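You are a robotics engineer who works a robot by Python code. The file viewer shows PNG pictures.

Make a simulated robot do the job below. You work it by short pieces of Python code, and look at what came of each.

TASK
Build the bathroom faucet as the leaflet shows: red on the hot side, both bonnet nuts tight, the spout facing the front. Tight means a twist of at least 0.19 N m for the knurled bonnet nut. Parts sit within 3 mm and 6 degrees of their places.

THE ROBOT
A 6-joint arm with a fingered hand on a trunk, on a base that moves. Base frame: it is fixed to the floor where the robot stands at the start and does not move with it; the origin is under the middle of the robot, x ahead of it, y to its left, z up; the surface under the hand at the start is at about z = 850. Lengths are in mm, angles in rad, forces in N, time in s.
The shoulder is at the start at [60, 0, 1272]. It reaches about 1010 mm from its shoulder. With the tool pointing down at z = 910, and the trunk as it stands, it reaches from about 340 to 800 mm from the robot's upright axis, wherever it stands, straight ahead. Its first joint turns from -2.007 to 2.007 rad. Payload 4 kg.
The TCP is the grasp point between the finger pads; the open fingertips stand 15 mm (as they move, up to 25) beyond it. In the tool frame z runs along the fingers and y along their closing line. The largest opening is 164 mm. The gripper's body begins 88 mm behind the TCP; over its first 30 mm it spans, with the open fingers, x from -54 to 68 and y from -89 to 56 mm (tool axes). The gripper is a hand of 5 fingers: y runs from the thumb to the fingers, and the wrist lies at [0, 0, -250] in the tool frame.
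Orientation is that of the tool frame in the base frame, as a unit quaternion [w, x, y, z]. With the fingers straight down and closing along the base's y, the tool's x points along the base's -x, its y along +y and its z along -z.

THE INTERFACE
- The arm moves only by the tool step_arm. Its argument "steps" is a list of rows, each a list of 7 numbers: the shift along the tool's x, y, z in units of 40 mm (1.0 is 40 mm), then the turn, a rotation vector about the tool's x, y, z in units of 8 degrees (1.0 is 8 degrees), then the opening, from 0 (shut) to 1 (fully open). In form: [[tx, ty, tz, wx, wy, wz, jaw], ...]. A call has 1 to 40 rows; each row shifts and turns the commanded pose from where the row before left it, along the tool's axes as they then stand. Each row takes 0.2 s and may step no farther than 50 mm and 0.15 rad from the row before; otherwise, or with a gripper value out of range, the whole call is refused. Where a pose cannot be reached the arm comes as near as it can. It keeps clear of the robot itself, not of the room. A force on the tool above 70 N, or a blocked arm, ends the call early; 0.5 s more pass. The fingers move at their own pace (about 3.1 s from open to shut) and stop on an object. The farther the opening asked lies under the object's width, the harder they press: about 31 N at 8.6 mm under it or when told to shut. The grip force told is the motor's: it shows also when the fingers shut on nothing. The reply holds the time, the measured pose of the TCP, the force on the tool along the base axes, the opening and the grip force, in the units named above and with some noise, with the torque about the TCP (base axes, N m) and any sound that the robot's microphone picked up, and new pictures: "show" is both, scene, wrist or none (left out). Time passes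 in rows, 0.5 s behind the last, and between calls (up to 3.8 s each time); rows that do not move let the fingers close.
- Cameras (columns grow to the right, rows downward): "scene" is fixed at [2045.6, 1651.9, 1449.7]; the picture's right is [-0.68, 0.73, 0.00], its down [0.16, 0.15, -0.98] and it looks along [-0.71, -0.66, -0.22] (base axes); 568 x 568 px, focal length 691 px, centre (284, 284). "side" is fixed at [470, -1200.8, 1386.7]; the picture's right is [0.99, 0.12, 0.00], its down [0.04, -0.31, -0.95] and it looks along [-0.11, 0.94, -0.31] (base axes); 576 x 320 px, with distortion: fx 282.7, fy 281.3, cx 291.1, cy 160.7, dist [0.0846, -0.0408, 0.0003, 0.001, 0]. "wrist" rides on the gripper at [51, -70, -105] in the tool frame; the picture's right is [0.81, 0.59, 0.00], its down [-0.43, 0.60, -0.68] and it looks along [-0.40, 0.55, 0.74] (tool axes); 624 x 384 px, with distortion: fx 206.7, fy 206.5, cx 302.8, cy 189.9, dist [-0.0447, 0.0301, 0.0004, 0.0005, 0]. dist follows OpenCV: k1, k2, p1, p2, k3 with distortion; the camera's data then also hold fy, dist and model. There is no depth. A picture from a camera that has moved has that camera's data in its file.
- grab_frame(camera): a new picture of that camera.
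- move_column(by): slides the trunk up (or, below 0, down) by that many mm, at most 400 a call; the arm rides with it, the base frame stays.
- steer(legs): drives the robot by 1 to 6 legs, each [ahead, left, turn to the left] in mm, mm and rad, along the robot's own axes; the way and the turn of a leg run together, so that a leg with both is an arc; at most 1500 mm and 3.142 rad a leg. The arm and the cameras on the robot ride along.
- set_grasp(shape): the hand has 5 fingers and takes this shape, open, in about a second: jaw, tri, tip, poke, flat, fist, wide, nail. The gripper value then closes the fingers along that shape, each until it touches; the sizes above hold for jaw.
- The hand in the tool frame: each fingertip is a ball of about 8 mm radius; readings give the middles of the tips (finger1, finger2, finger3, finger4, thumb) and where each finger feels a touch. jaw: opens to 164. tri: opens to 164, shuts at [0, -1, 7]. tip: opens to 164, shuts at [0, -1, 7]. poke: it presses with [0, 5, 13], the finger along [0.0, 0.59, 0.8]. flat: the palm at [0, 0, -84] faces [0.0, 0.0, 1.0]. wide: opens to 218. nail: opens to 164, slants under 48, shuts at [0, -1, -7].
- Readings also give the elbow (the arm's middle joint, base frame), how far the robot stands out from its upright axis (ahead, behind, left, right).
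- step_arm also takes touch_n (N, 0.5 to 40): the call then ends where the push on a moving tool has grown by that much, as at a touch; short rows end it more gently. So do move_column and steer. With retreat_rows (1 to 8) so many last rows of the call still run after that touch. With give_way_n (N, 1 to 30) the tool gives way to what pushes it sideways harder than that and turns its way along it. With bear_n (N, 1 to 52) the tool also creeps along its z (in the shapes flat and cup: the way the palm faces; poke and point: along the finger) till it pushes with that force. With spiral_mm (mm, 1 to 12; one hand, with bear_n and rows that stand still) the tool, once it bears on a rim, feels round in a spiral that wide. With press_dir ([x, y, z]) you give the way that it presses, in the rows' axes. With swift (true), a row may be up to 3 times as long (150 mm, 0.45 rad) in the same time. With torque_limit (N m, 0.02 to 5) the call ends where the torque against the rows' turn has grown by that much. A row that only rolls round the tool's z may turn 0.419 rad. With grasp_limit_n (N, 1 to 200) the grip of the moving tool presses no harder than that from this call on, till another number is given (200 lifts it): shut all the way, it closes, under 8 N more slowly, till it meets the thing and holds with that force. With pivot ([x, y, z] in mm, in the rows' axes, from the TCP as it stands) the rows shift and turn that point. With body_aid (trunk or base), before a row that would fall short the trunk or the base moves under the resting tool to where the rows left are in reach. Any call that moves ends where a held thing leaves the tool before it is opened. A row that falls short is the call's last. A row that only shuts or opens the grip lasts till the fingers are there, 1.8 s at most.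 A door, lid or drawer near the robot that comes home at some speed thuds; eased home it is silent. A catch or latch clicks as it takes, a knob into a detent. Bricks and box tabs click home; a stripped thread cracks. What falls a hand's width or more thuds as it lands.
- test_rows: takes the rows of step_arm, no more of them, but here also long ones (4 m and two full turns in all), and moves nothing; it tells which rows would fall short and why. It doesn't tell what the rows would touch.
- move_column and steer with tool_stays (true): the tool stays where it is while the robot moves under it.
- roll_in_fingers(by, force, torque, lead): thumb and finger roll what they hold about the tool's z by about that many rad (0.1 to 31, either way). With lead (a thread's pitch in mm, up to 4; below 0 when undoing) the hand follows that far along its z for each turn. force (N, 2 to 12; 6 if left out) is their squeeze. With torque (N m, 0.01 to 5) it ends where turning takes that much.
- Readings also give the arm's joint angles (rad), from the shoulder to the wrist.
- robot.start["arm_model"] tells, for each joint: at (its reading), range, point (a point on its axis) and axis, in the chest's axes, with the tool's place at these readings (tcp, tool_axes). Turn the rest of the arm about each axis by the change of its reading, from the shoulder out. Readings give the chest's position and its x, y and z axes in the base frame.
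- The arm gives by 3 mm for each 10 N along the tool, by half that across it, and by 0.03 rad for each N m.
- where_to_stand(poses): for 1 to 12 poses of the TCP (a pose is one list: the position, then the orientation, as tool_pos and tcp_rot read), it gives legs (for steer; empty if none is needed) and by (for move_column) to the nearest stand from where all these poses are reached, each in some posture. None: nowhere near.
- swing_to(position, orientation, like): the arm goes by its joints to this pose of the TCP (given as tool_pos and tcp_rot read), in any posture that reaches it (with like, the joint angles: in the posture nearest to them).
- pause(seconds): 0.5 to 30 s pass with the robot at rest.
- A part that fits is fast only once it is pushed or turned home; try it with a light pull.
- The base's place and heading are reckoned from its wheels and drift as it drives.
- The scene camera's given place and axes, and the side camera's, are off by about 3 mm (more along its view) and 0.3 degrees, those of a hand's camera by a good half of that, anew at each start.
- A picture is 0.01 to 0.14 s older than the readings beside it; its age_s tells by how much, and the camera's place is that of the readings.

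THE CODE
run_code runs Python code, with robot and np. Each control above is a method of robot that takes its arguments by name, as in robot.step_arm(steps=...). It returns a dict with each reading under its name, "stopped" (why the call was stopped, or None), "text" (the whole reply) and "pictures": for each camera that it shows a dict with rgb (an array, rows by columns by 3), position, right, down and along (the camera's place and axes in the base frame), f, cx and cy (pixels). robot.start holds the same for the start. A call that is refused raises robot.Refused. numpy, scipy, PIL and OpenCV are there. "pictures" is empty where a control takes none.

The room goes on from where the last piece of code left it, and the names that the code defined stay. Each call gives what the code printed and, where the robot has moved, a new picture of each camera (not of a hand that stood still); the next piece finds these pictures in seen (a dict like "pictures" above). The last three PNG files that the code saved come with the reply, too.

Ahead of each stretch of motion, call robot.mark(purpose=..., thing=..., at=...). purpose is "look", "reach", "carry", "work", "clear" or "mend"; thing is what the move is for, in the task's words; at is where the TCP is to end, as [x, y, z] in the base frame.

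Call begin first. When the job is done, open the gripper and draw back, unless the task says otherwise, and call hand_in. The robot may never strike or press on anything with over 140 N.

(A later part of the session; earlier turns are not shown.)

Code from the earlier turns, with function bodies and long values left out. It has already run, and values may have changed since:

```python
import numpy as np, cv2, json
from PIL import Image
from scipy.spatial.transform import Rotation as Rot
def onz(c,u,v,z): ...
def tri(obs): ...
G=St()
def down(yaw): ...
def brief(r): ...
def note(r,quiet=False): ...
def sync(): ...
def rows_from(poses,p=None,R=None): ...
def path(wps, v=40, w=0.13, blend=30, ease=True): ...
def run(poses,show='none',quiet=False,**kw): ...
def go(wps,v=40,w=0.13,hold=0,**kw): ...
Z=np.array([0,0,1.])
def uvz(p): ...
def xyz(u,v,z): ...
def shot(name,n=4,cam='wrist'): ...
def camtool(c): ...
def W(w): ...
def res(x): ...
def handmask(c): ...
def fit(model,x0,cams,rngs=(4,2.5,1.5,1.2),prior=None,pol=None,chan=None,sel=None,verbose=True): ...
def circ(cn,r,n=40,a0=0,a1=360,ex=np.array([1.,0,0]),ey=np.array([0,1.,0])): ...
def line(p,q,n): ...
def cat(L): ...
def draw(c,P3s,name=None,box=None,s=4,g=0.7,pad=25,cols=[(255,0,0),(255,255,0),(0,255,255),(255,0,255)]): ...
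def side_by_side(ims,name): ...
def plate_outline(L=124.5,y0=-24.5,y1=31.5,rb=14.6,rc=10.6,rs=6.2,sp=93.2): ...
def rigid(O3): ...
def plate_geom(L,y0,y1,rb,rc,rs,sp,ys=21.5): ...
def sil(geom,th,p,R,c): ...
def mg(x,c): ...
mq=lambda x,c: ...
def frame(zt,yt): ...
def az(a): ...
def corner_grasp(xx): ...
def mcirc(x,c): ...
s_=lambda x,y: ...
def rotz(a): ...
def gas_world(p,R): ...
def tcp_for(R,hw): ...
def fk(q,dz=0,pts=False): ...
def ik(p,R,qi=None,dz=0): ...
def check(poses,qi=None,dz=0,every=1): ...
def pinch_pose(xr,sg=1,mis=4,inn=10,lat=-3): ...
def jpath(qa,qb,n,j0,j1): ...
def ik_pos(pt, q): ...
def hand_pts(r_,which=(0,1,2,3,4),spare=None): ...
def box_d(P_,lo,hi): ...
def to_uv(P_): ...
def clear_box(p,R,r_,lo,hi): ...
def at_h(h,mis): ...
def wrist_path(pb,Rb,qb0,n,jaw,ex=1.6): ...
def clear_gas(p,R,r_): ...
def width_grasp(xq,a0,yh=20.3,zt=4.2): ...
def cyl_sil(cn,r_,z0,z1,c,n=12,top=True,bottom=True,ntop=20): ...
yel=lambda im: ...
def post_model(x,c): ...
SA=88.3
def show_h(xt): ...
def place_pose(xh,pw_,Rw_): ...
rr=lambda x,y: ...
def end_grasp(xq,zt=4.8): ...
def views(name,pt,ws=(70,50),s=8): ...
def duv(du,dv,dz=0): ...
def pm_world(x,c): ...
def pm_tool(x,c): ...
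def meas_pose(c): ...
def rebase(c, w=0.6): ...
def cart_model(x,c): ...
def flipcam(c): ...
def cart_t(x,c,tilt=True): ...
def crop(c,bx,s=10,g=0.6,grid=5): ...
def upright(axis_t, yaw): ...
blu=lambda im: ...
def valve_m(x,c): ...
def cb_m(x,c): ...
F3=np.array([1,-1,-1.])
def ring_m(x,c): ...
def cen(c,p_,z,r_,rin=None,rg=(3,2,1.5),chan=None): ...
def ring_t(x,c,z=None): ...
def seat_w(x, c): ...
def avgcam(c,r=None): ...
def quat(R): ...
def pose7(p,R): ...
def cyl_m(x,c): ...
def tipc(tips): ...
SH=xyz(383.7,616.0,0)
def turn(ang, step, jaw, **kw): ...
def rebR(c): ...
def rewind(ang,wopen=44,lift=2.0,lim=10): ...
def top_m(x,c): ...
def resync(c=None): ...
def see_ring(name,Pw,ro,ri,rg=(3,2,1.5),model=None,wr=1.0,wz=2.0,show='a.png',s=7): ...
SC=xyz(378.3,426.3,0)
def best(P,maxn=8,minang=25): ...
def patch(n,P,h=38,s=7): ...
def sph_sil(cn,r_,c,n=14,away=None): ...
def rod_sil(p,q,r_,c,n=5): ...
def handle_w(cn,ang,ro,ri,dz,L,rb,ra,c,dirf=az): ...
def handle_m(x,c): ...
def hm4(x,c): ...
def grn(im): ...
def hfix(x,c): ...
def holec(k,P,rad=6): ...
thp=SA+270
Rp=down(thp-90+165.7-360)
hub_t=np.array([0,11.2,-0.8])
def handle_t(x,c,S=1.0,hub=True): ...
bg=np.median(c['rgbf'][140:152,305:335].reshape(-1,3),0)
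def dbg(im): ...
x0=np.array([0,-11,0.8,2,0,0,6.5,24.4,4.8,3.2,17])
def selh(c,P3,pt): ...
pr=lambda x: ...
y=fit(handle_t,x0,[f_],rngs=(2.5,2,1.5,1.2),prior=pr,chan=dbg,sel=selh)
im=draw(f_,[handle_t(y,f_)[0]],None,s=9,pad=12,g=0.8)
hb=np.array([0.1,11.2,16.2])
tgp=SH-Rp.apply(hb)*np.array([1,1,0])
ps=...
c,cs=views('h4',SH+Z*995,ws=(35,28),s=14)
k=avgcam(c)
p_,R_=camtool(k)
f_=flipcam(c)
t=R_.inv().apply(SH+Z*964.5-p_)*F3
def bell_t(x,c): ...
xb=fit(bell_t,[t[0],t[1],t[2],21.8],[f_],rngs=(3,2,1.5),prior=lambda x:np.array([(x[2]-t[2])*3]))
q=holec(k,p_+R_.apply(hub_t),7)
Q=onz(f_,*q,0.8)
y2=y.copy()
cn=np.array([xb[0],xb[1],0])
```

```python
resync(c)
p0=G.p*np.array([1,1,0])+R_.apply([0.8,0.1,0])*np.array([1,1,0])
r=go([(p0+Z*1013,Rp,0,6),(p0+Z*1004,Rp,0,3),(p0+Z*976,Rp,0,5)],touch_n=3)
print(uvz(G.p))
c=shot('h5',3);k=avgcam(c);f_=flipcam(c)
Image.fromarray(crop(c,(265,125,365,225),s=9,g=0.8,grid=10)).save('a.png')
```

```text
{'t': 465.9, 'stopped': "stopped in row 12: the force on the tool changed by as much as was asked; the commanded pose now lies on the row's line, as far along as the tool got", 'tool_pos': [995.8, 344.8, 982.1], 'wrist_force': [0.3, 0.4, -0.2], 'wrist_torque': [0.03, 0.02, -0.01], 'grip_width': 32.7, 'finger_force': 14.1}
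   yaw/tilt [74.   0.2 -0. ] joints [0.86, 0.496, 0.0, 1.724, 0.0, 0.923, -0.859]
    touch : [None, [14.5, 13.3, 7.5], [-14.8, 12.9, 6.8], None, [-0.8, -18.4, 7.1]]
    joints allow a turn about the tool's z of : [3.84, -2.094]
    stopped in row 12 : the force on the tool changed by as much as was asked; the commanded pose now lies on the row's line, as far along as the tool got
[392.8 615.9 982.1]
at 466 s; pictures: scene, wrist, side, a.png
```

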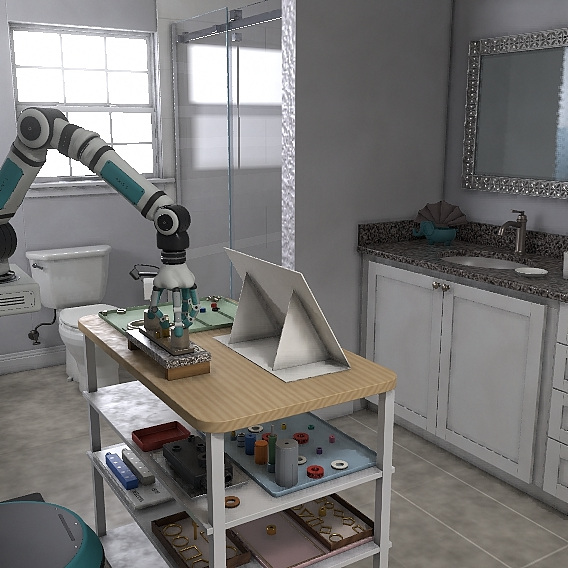

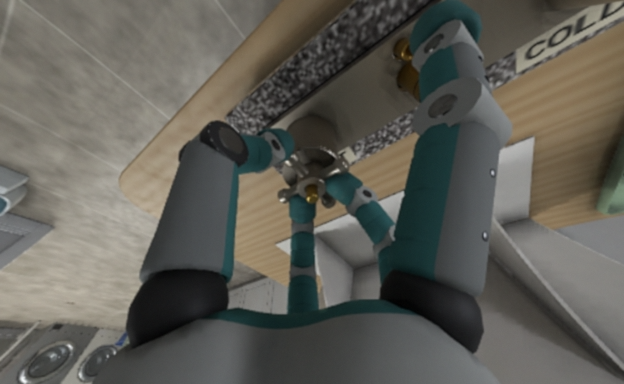

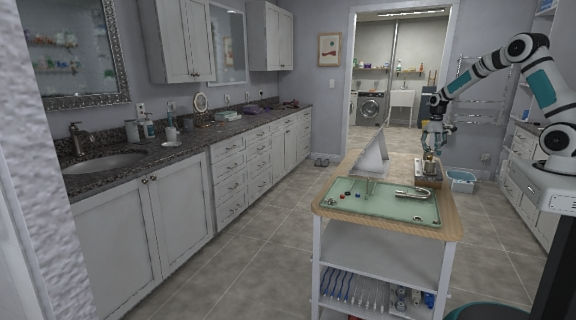

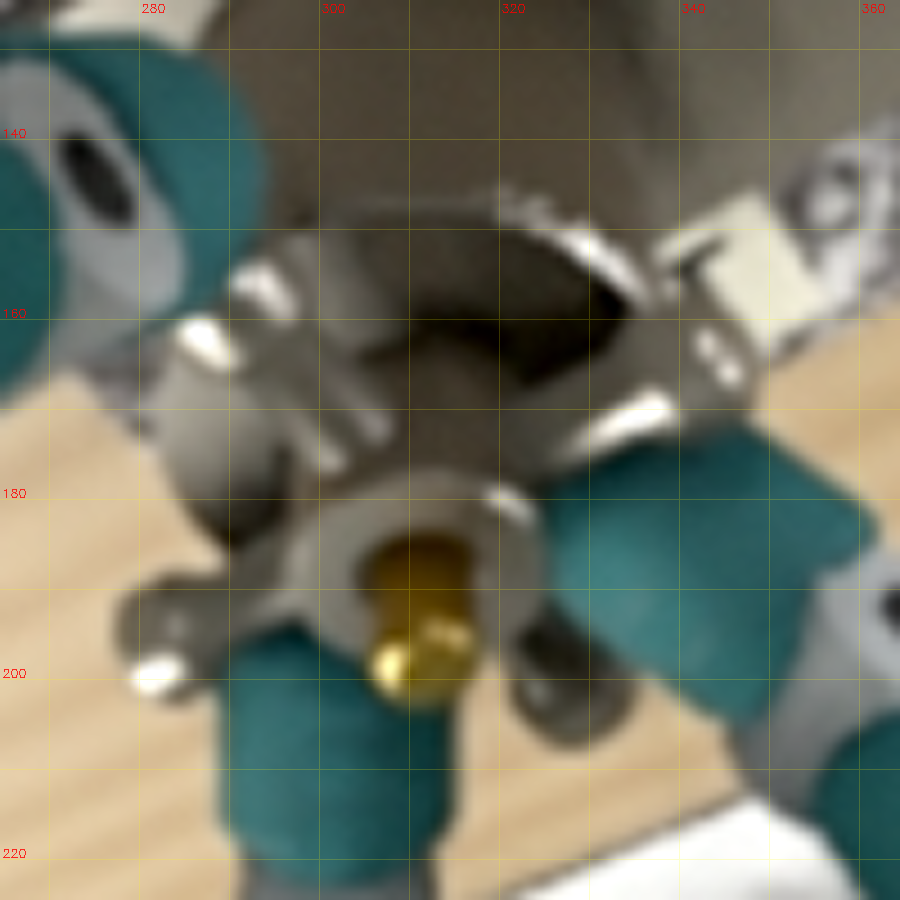

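```python
robot.mark(purpose='work',thing='cross handle',at=[float(G.p[0]),float(G.p[1]),981.])
r=note(robot.step_arm(steps=[[0,0,0,0,0,0,0]]*5,bear_n=10,show='none'))
print(r['text'][-400:])
sync();G.R=Rp
c=shot('h6',3);k=avgcam(c);f_=flipcam(c)
Image.fromarray(crop(c,(265,125,365,225),s=9,g=0.8,grid=10)).save('a.png')
```

```text
{'t': 467.4, 'stopped': None, 'tool_pos': [996.3, 343.8, 980.1], 'wrist_force': [-1.2, 0.3, 8.2], 'wrist_torque': [0.03, 0.04, -0.03], 'grip_width': 34.4, 'finger_force': 14.4}
   yaw/tilt [73.9 -0.1 -0.1] joints [0.86, 0.499, 0.0, 1.728, 0.0, 0.915, -0.859]
    mean force : [0.33, -0.45, 6.83]
    touch : [None, [13.8, 14.3, 6.2], [-13.2, 13.0, 5.6], None, [-0.1, -18.7, 5.9]]
    joints allow a turn about the tool's z of : [3.84, -2.094]
 [0.86, 0.499, 0.0, 1.728, 0.0, 0.915, -0.859]
elbow: [1139.6, 29.5, 1445.8]
joints allow a turn about the tool's z of: [3.84, -2.094]
trunk travel left (down, up): [-683.0, 307.0]
robot x, y, heading: [1282.1, -168.7, 2.862]
stands out: [478.0, 312.0, 319.0, 515.0]
chest position: [1283.0, -169.8, 1154.4]
chest axes: [[-0.9612, 0.2757, -0.0006], [-0.2757, -0.9612, 0.0002], [-0.0005, 0.0004, 1.0]]
at 467 s; pictures: scene, wrist, side, a.png
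```

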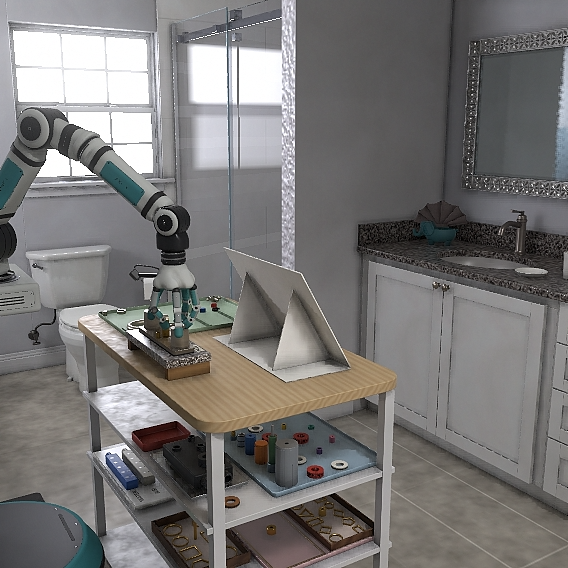

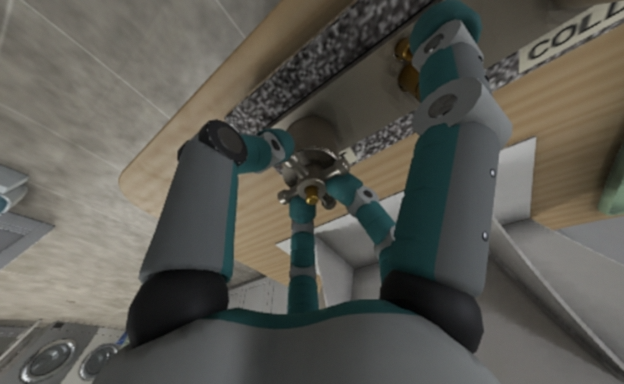

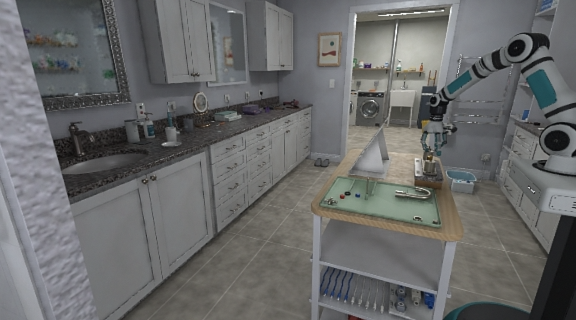

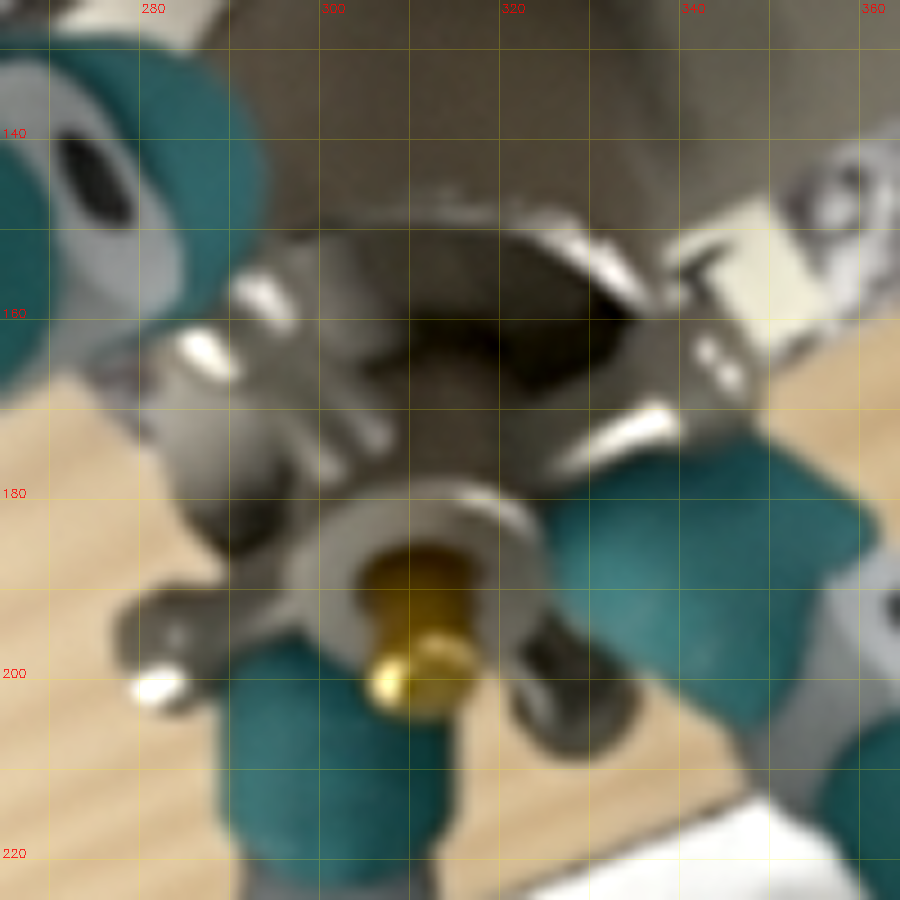

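```python
H1=xyz(-5.5,40.3,873);th=90.0;Rh=down(th-90+165.7);tg=H1+10.4*az(th)
pz=G.p*np.array([1,1,0])
robot.mark(purpose='clear',thing='cross handle',at=[float(pz[0]),float(pz[1]),1015.])
run([(G.p+Z*2.2,Rp,0),(G.p+Z*2.2,Rp,W(46))],grasp_limit_n=200,quiet=True)
c=shot('h7',3)
ps=path([(pz+Z*1016,Rp,W(46),22),(xyz(300,300,1018),down(115),W(46)),(xyz(170,62,985),down(158),W(46)),(xyz(45,51,962),Rh,W(46)),(tg+duv(6,0,50),Rh,W(46),25),(tg+Z*33,Rh,W(46),12)])
print(len(ps),robot.test_rows(steps=rows_from(ps))['text'][:300])
Image.fromarray(crop(c,(265,125,365,225),s=9,g=0.8,grid=10)).save('a.png')
```

```text
25 every row is in reach
fingertips at the last pose, as now bent (base frame): [[562.0, -97.0, 893.0], [480.0, -129.0, 894.0], [446.0, -121.0, 894.0], [391.0, -53.0, 893.0], [477.0, -73.0, 893.0]]
at 469 s; pictures: scene, wrist, side, a.png
```

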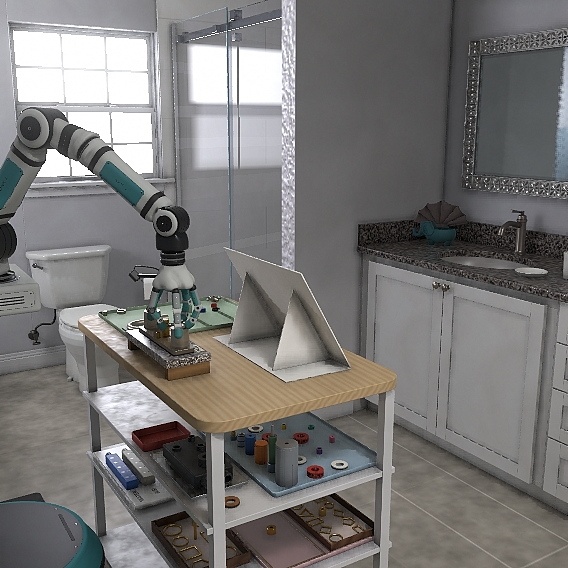

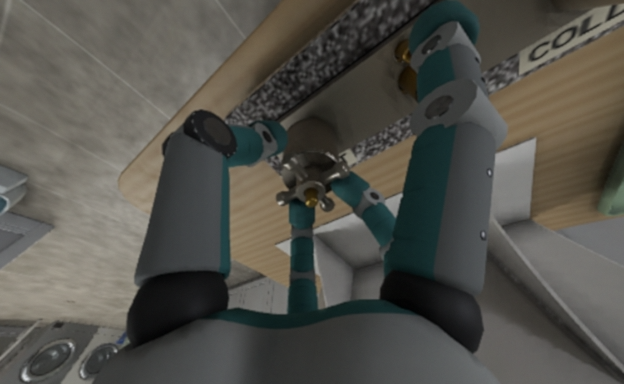

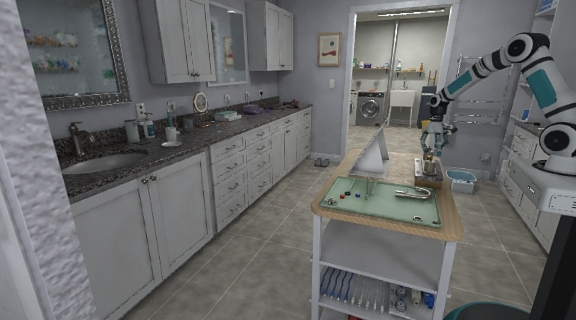

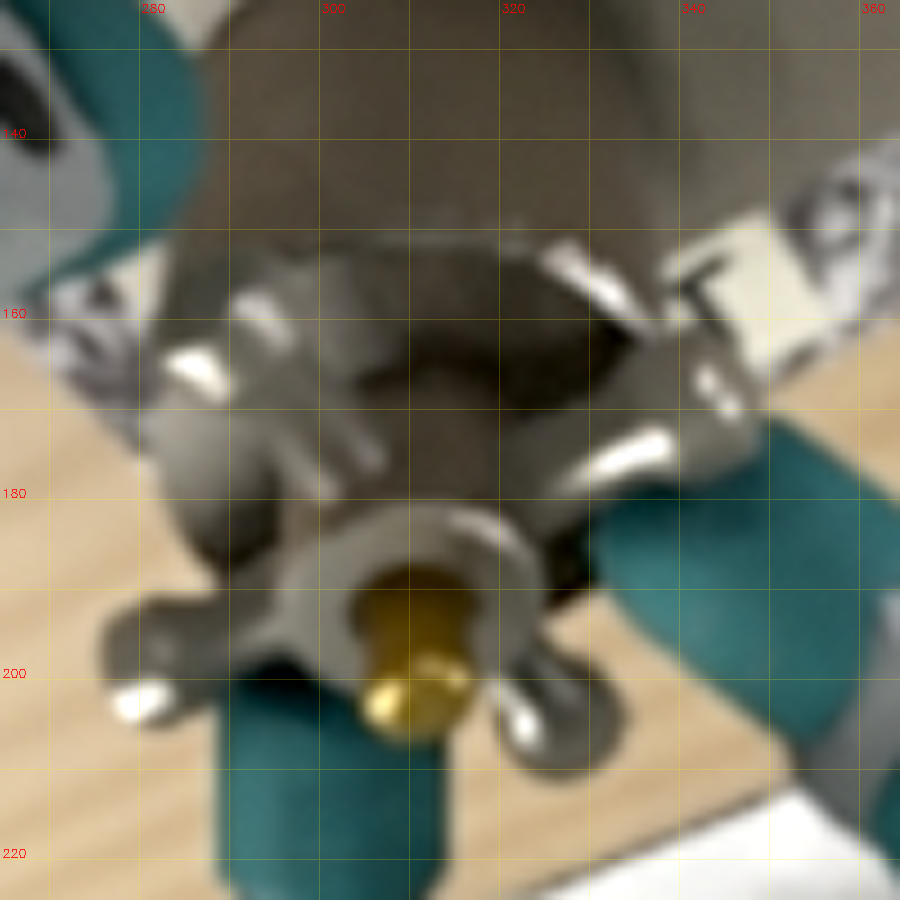

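```python
r=G.last;brief(r);print(r['fingertips']);resync(c);print(uvz(G.p))
```

```text
{'t': 469.0, 'stopped': None, 'tool_pos': [996.4, 344.2, 979.1], 'wrist_force': [-0.2, -1.0, 4.2], 'wrist_torque': [0.02, 0.08, 0.0], 'grip_width': 47.6, 'finger_force': 0.0}
   yaw/tilt [74.  -0.1  0.1] joints [0.86, 0.496, 0.0, 1.735, 0.002, 0.909, -0.862]
    touch : [None, [15.7, 22.4, 15.3], [-15.4, 22.7, 15.4], None, None]
    joints allow a turn about the tool's z of : [3.84, -2.094]
[[87.9, -29.5, 5.2], [16.8, 22.8, 4.7], [-17.5, 22.6, 5.1], [-87.3, -29.1, 5.4], [0.2, -30.7, 5.5]]
[394.2 614.8 978.5]
at 469 s; pictures: none, as the robot has not moved
```

```python
pz=G.p*np.array([1,1,0])
robot.mark(purpose='reach',thing='cross handle',at=[float(v) for v in tg])
ps=path([(pz+Z*1018,Rp,W(46),20),(xyz(300,300,1020),down(115),W(46)),(xyz(170,62,987),down(158),W(46)),(xyz(45,51,962),Rh,W(46)),(tg+duv(6,0,50),Rh,W(46),25),(tg+Z*33,Rh,W(46),12)])
r=run(ps);print(r['fingertips'])
c,cs=views('h8',SH+Z*960,ws=(50,35),s=10)
k=avgcam(c);p_,R_=camtool(k)
q=holec(k,H1,8);kx=avgcam(G.pics['x0'])
P,e=tri([(k,*q),(kx,*holec(kx,H1,7))]);print(uvz(P),e,'tool',uvz(p_))
Q=uvz(onz(k,*q,872.5));print(Q)
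draw(k,[hfix([Q[0],Q[1],872.5,0,10],k)[0]],'c.png',s=9,pad=20,g=0.8)
```

```text
{'t': 475.3, 'stopped': None, 'tool_pos': [467.7, -102.8, 903.6], 'wrist_force': [-0.3, -0.9, 0.4], 'wrist_torque': [-0.01, -0.01, -0.03], 'grip_width': 46.9, 'finger_force': 0.0}
   yaw/tilt [165.4  -0.   -0.2] joints [-0.213, 1.335, 0.0, 0.438, -0.003, 1.368, -1.384]
    joints allow a turn about the tool's z of : [4.363, -1.571]
[[110.6, -36.1, -8.1], [17.6, 25.1, 5.7], [-20.0, 25.4, 6.3], [-112.6, -37.3, -11.4], [0.2, -30.7, 5.5]]
[ -6.4  42.4 871.9] [1.1, 1.1] tool [ -7.6  51.7 903.9]
[ -5.7  41.6 872.5]
at 475 s; pictures: scene, wrist, side, a.png, b.png, c.png
```

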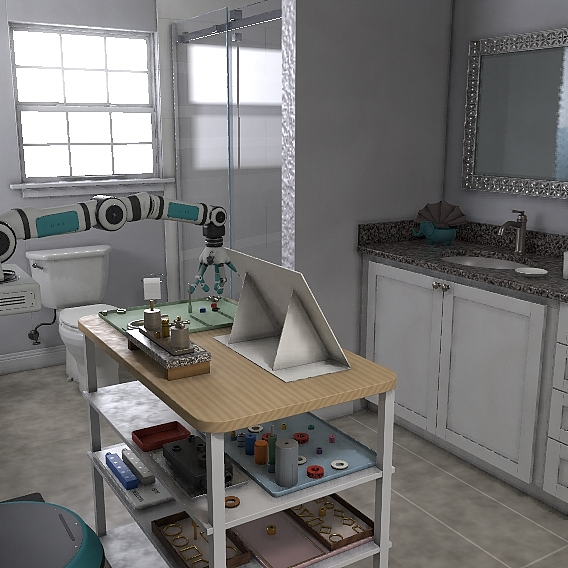

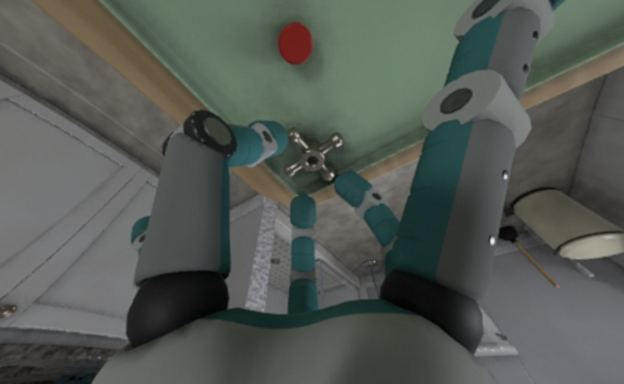

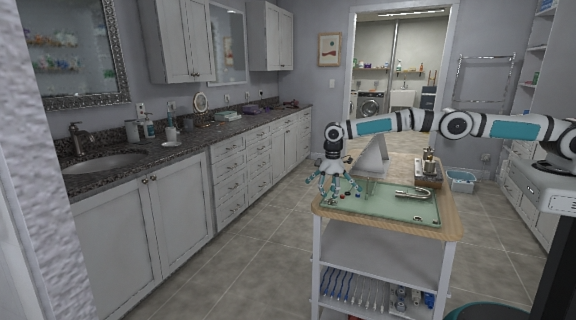

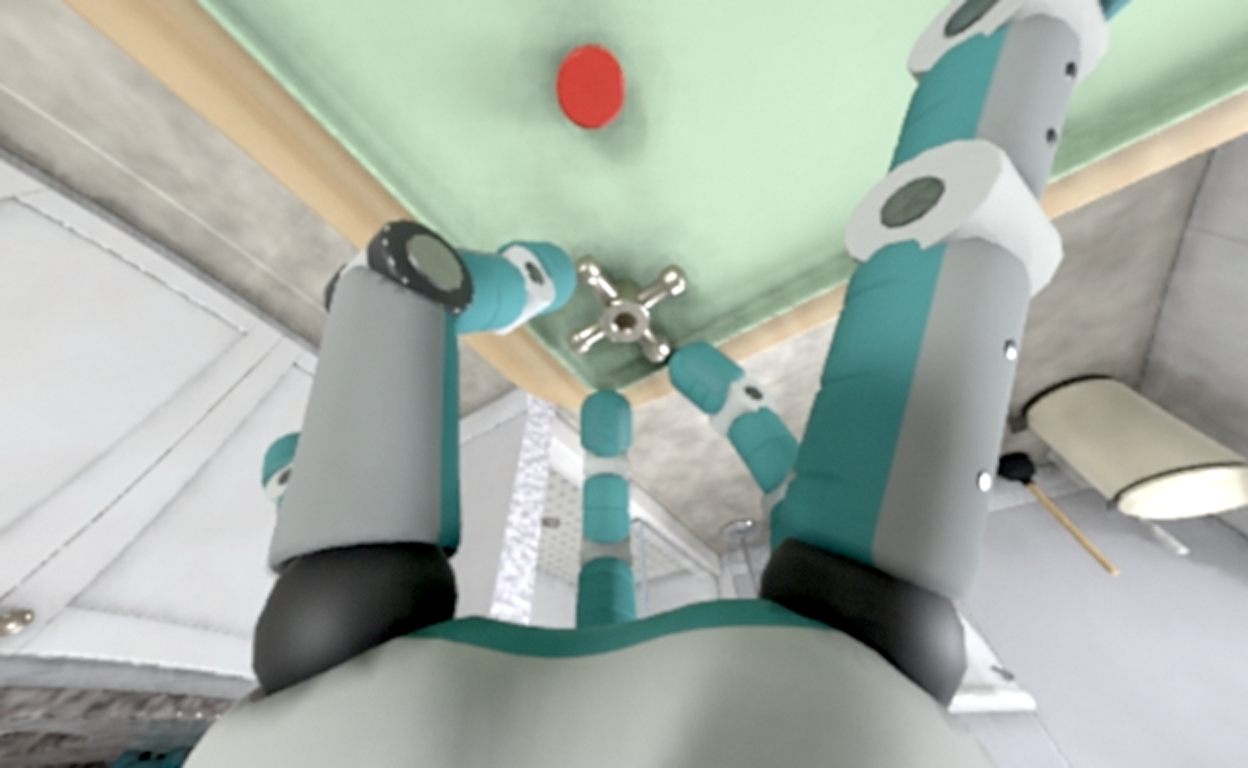

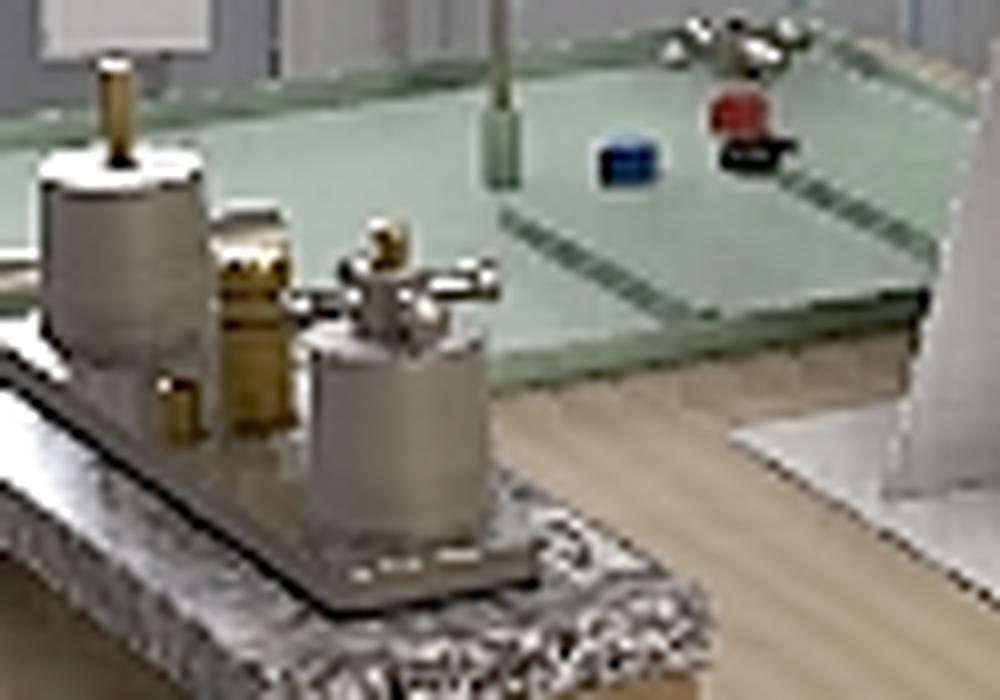

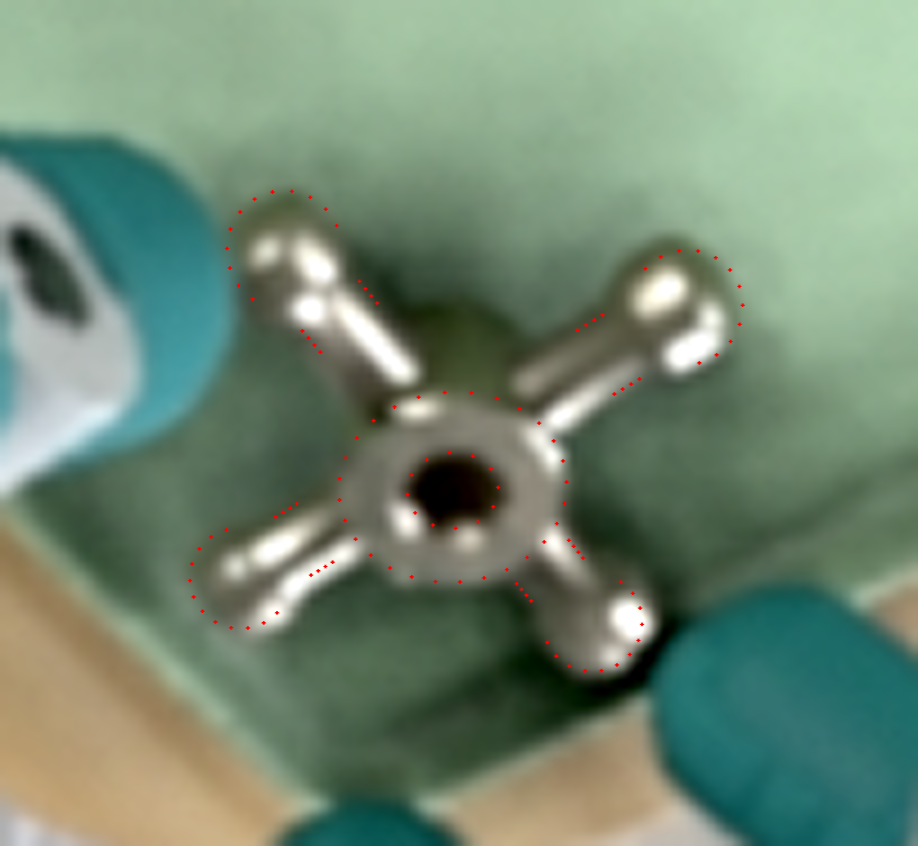

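```python
resync(c)
th=92.0;Rh=down(th-90+165.7);H1=xyz(-6.0,41.9,872.3);tg=H1+10.4*az(th)
e=tg-G.p;e[2]=0;pe=G.p*np.array([1,1,0])+0.9*e
r=go([(pe+Z*888,Rh,W(46),10),(pe+Z*871.5,Rh,W(46),5)],touch_n=3)
c=shot('h9',3);k=avgcam(c);p_,R_=camtool(k)
q=holec(k,H1,8);Q=onz(k,*q,872.3);print(q,uvz(Q),'tool',uvz(p_),R_.inv().apply(Q-p_).round(1));Q=uvz(Q)
draw(k,[hfix([Q[0],Q[1],872.3,2,10],k)[0]],'a.png',s=8,pad=25,g=0.8)
```

```text
{'t': 477.0, 'stopped': None, 'tool_pos': [470.4, -103.5, 869.5], 'wrist_force': [-0.4, -0.1, 0.3], 'wrist_torque': [-0.01, 0.0, 0.03], 'grip_width': 46.9, 'finger_force': 0.2}
   yaw/tilt [167.6   0.2   0.1] joints [-0.209, 1.367, 0.0, 0.461, 0.005, 1.312, -1.424]
    touch : [None, None, [-18.6, 23.1, 15.8], None, None]
    joints allow a turn about the tool's z of : [4.363, -1.571]
[310.65786707 191.09614947] [ -6.1  41.1 872.3] tool [ -5.7  52.  869.7] [-0.8 10.9 -2.5]
at 477 s; pictures: scene, wrist, side, a.png
```

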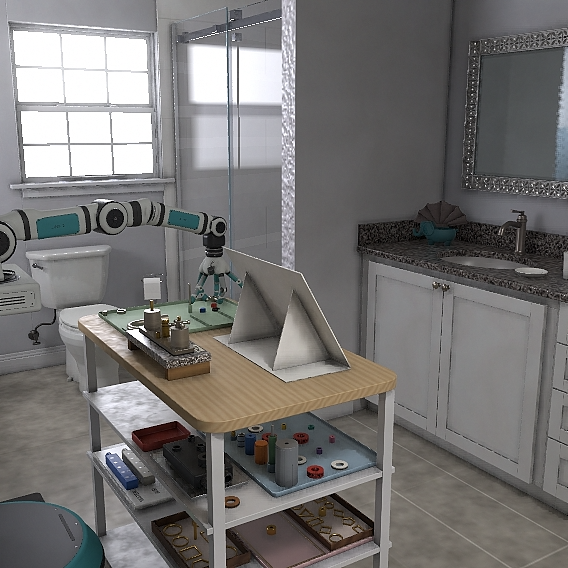

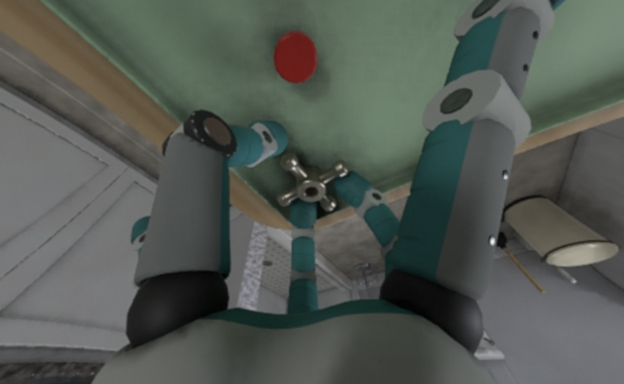

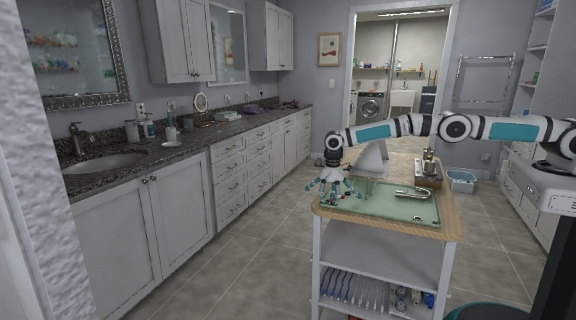

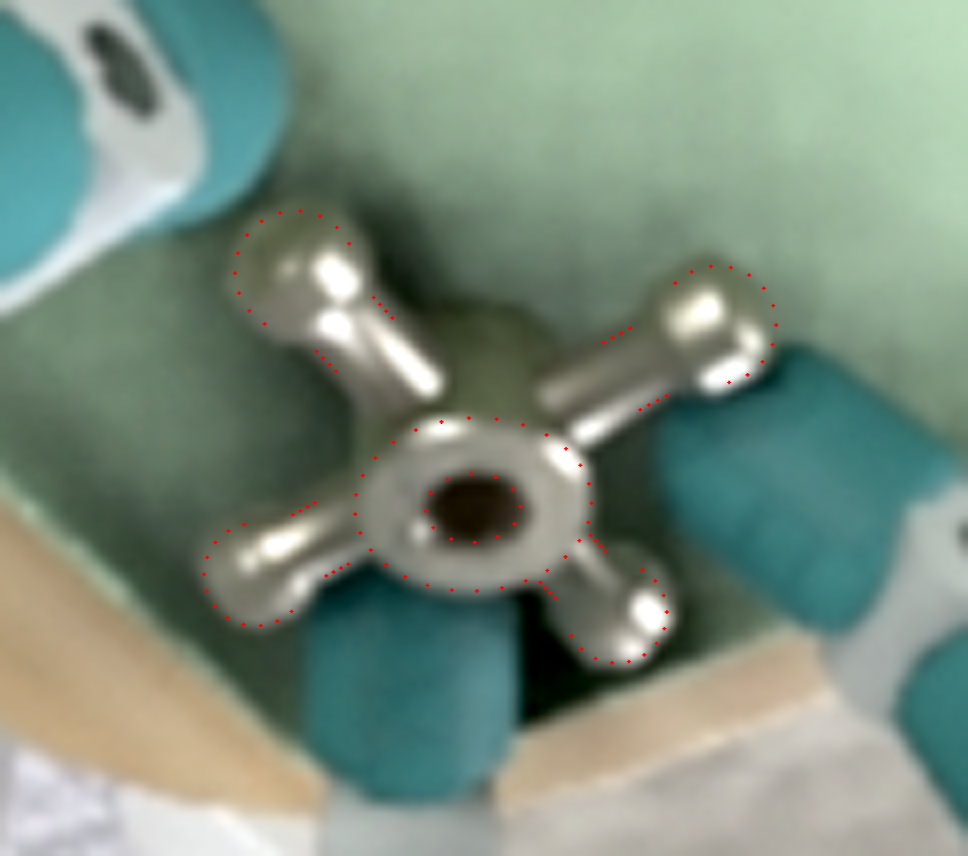

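```python
resync(c)
p0=G.p+Z*1.6
r=run([(p0,Rh,W(46))]+[(p0,Rh,0)]*2,grasp_limit_n=14)
assert r['grip_width']>29
robot.mark(purpose='carry',thing='cross handle',at=[float(v) for v in SC+11*az(thp)+Z*982])
r=go([(G.p+Z*10,G.R,0,5),(G.p+duv(6,0,35),G.R,0,14)])
c=shot('h10',3);k=avgcam(c);p_,R_=camtool(k)
q=holec(k,p_+R_.apply(hub_t),8);zz=p_[2]+0.8;Q=onz(k,*q,zz);print(q,uvz(Q),R_.inv().apply(Q-p_).round(1));Q=uvz(Q)
f_=flipcam(c);y2=y.copy();y2[:2]+=onz(f_,*q,0.8)[:2]-np.array([0,-11.0])
draw(f_,[handle_t(y2,f_)[0]],'a.png',s=9,pad=15,g=0.8)
```

```text
{'t': 478.5, 'stopped': None, 'tool_pos': [470.5, -103.5, 870.0], 'wrist_force': [0.1, 0.0, 0.1], 'wrist_torque': [0.04, 0.0, 0.01], 'grip_width': 33.2, 'finger_force': 13.7}
   yaw/tilt [168.1   0.3   0.2] joints [-0.209, 1.368, 0.0, 0.457, 0.003, 1.318, -1.433]
    mean force : [-0.13, -0.06, 0.24]
    touch : [None, [12.0, 14.0, 6.6], [-11.3, 13.1, 6.3], None, [-0.3, -19.3, 6.0]]
    joints allow a turn about the tool's z of : [4.363, -1.571]
{'t': 480.0, 'stopped': None, 'tool_pos': [476.7, -103.6, 906.3], 'wrist_force': [-0.4, -0.5, -1.2], 'wrist_torque': [-0.01, -0.02, 0.0], 'grip_width': 32.8, 'finger_force': 14.2}
   yaw/tilt [168.1   0.1   0.2] joints [-0.211, 1.264, 0.0, 0.565, 0.003, 1.312, -1.431]
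    touch : [None, [12.0, 14.3, 6.4], [-12.0, 13.7, 5.5], None, [0.2, -19.9, 5.7]]
    joints allow a turn about the tool's z of : [4.363, -1.571]
[311.06889946 189.07746875] [  0.7  42.  906.6] [-0.4 10.8 -0.8]
at 480 s; pictures: scene, wrist, side, a.png
```

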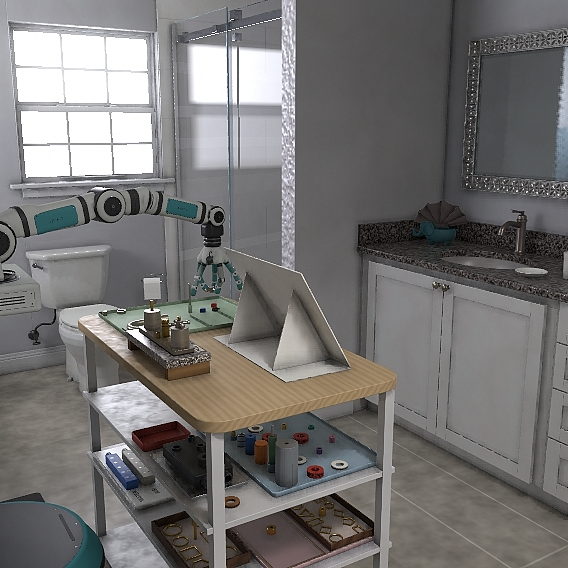

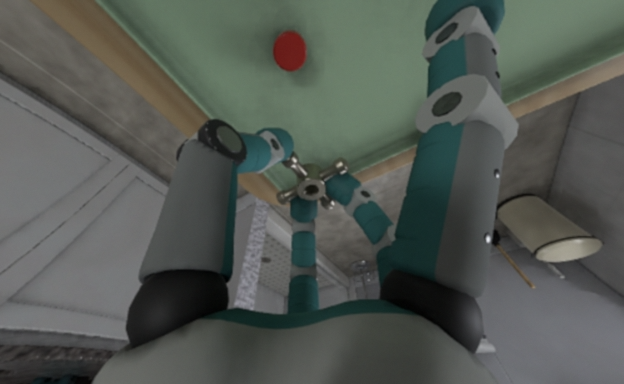

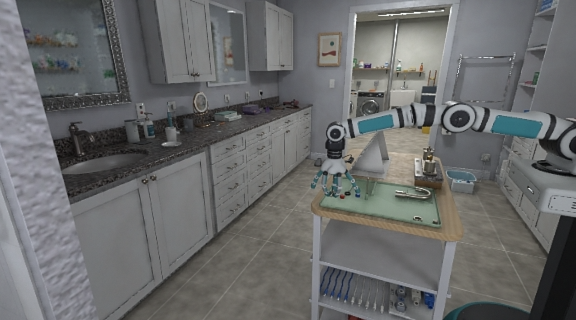

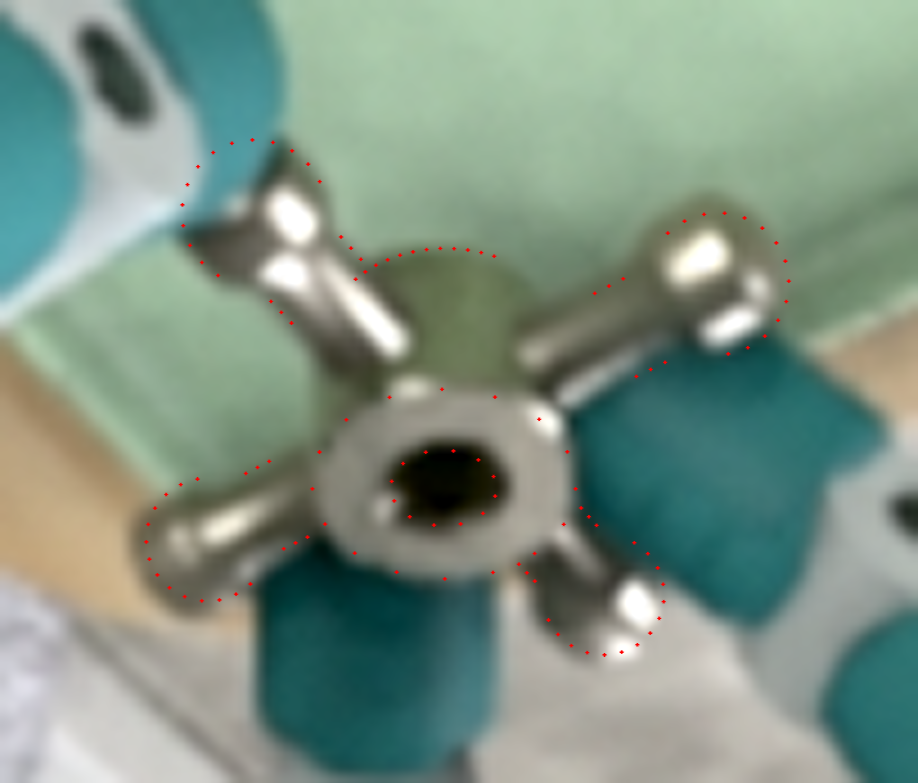

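```python
thp=SA;Rp=down(thp-90+165.7)
hb=np.array([-0.3,10.2,17.0])
tgp=SC-Rp.apply(hb)*np.array([1,1,0]);print(uvz(tgp))
ps=path([(xyz(45,51,962),G.R,0),(xyz(175,65,992),down(166),0),(xyz(325,310,1034),Rp,0),(tgp+duv(-12,-26,1034),Rp,0,30),(tgp+Z*1025,Rp,0,12)])
print(len(ps),robot.test_rows(steps=rows_from(ps))['text'][:60])
r=run(ps)
c,cs=views('h11',SC+Z*995,ws=(35,28),s=14)
def stem_rel(c,S,ztop=964.5):
    k=avgcam(c);p_,R_=camtool(k);f_=flipcam(c)
    t=R_.inv().apply(S+Z*ztop-p_)*F3
    xb=fit(bell_t,[t[0],t[1],t[2],21.5],[f_],rngs=(4,3,2,1.5),prior=lambda x:np.array([(x[2]-t[2])*3]));print('tool',uvz(p_),'init',t.round(1),'fit',xb.round(2))
    return k,p_,R_,f_,xb
k,p_,R_,f_,xb=stem_rel(c,SC)
q=holec(k,p_+R_.apply(hub_t),7);Q=onz(f_,*q,0.8);print(q,Q.round(2))
y2=y.copy();y2[:2]=Q[:2]+[0,-0.3];y2[4:6]=0
cn=np.array([xb[0],xb[1],0])
draw(f_,[bell_t(xb,f_)[0],handle_t(y2,f_)[0],circ(cn+Z*(xb[2]+28.5),3.6,12)[0]],'c.png',s=10,pad=10,g=0.8)
```

```text
[378.9 436.5   0. ]
20 every row is in reach
fingertips at the last pose, as now be
{'t': 485.1, 'stopped': None, 'tool_pos': [937.5, 176.8, 1023.1], 'wrist_force': [-0.2, -0.5, -1.1], 'wrist_torque': [0.01, -0.03, 0.01], 'grip_width': 32.0, 'finger_force': 14.2}
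   yaw/tilt [164.3   0.1   0.1] joints [0.578, 0.169, 0.0, 2.077, 0.002, 0.897, -2.154]
    touch : [None, [13.5, 13.3, 6.9], [-12.6, 12.5, 5.5], None, [0.2, -19.8, 6.6]]
    joints allow a turn about the tool's z of : [5.061, -0.873]
fit n [40] rms px 0.4
tool [ 377.9  438.8 1023.4] init [  0.8 -12.5 -58.9] fit [  1.22 -12.69 -58.95  21.23]
[309.80402145 188.52005571] [-0.77 -9.91  0.8 ]
at 485 s; pictures: scene, wrist, side, a.png, b.png, c.png
```

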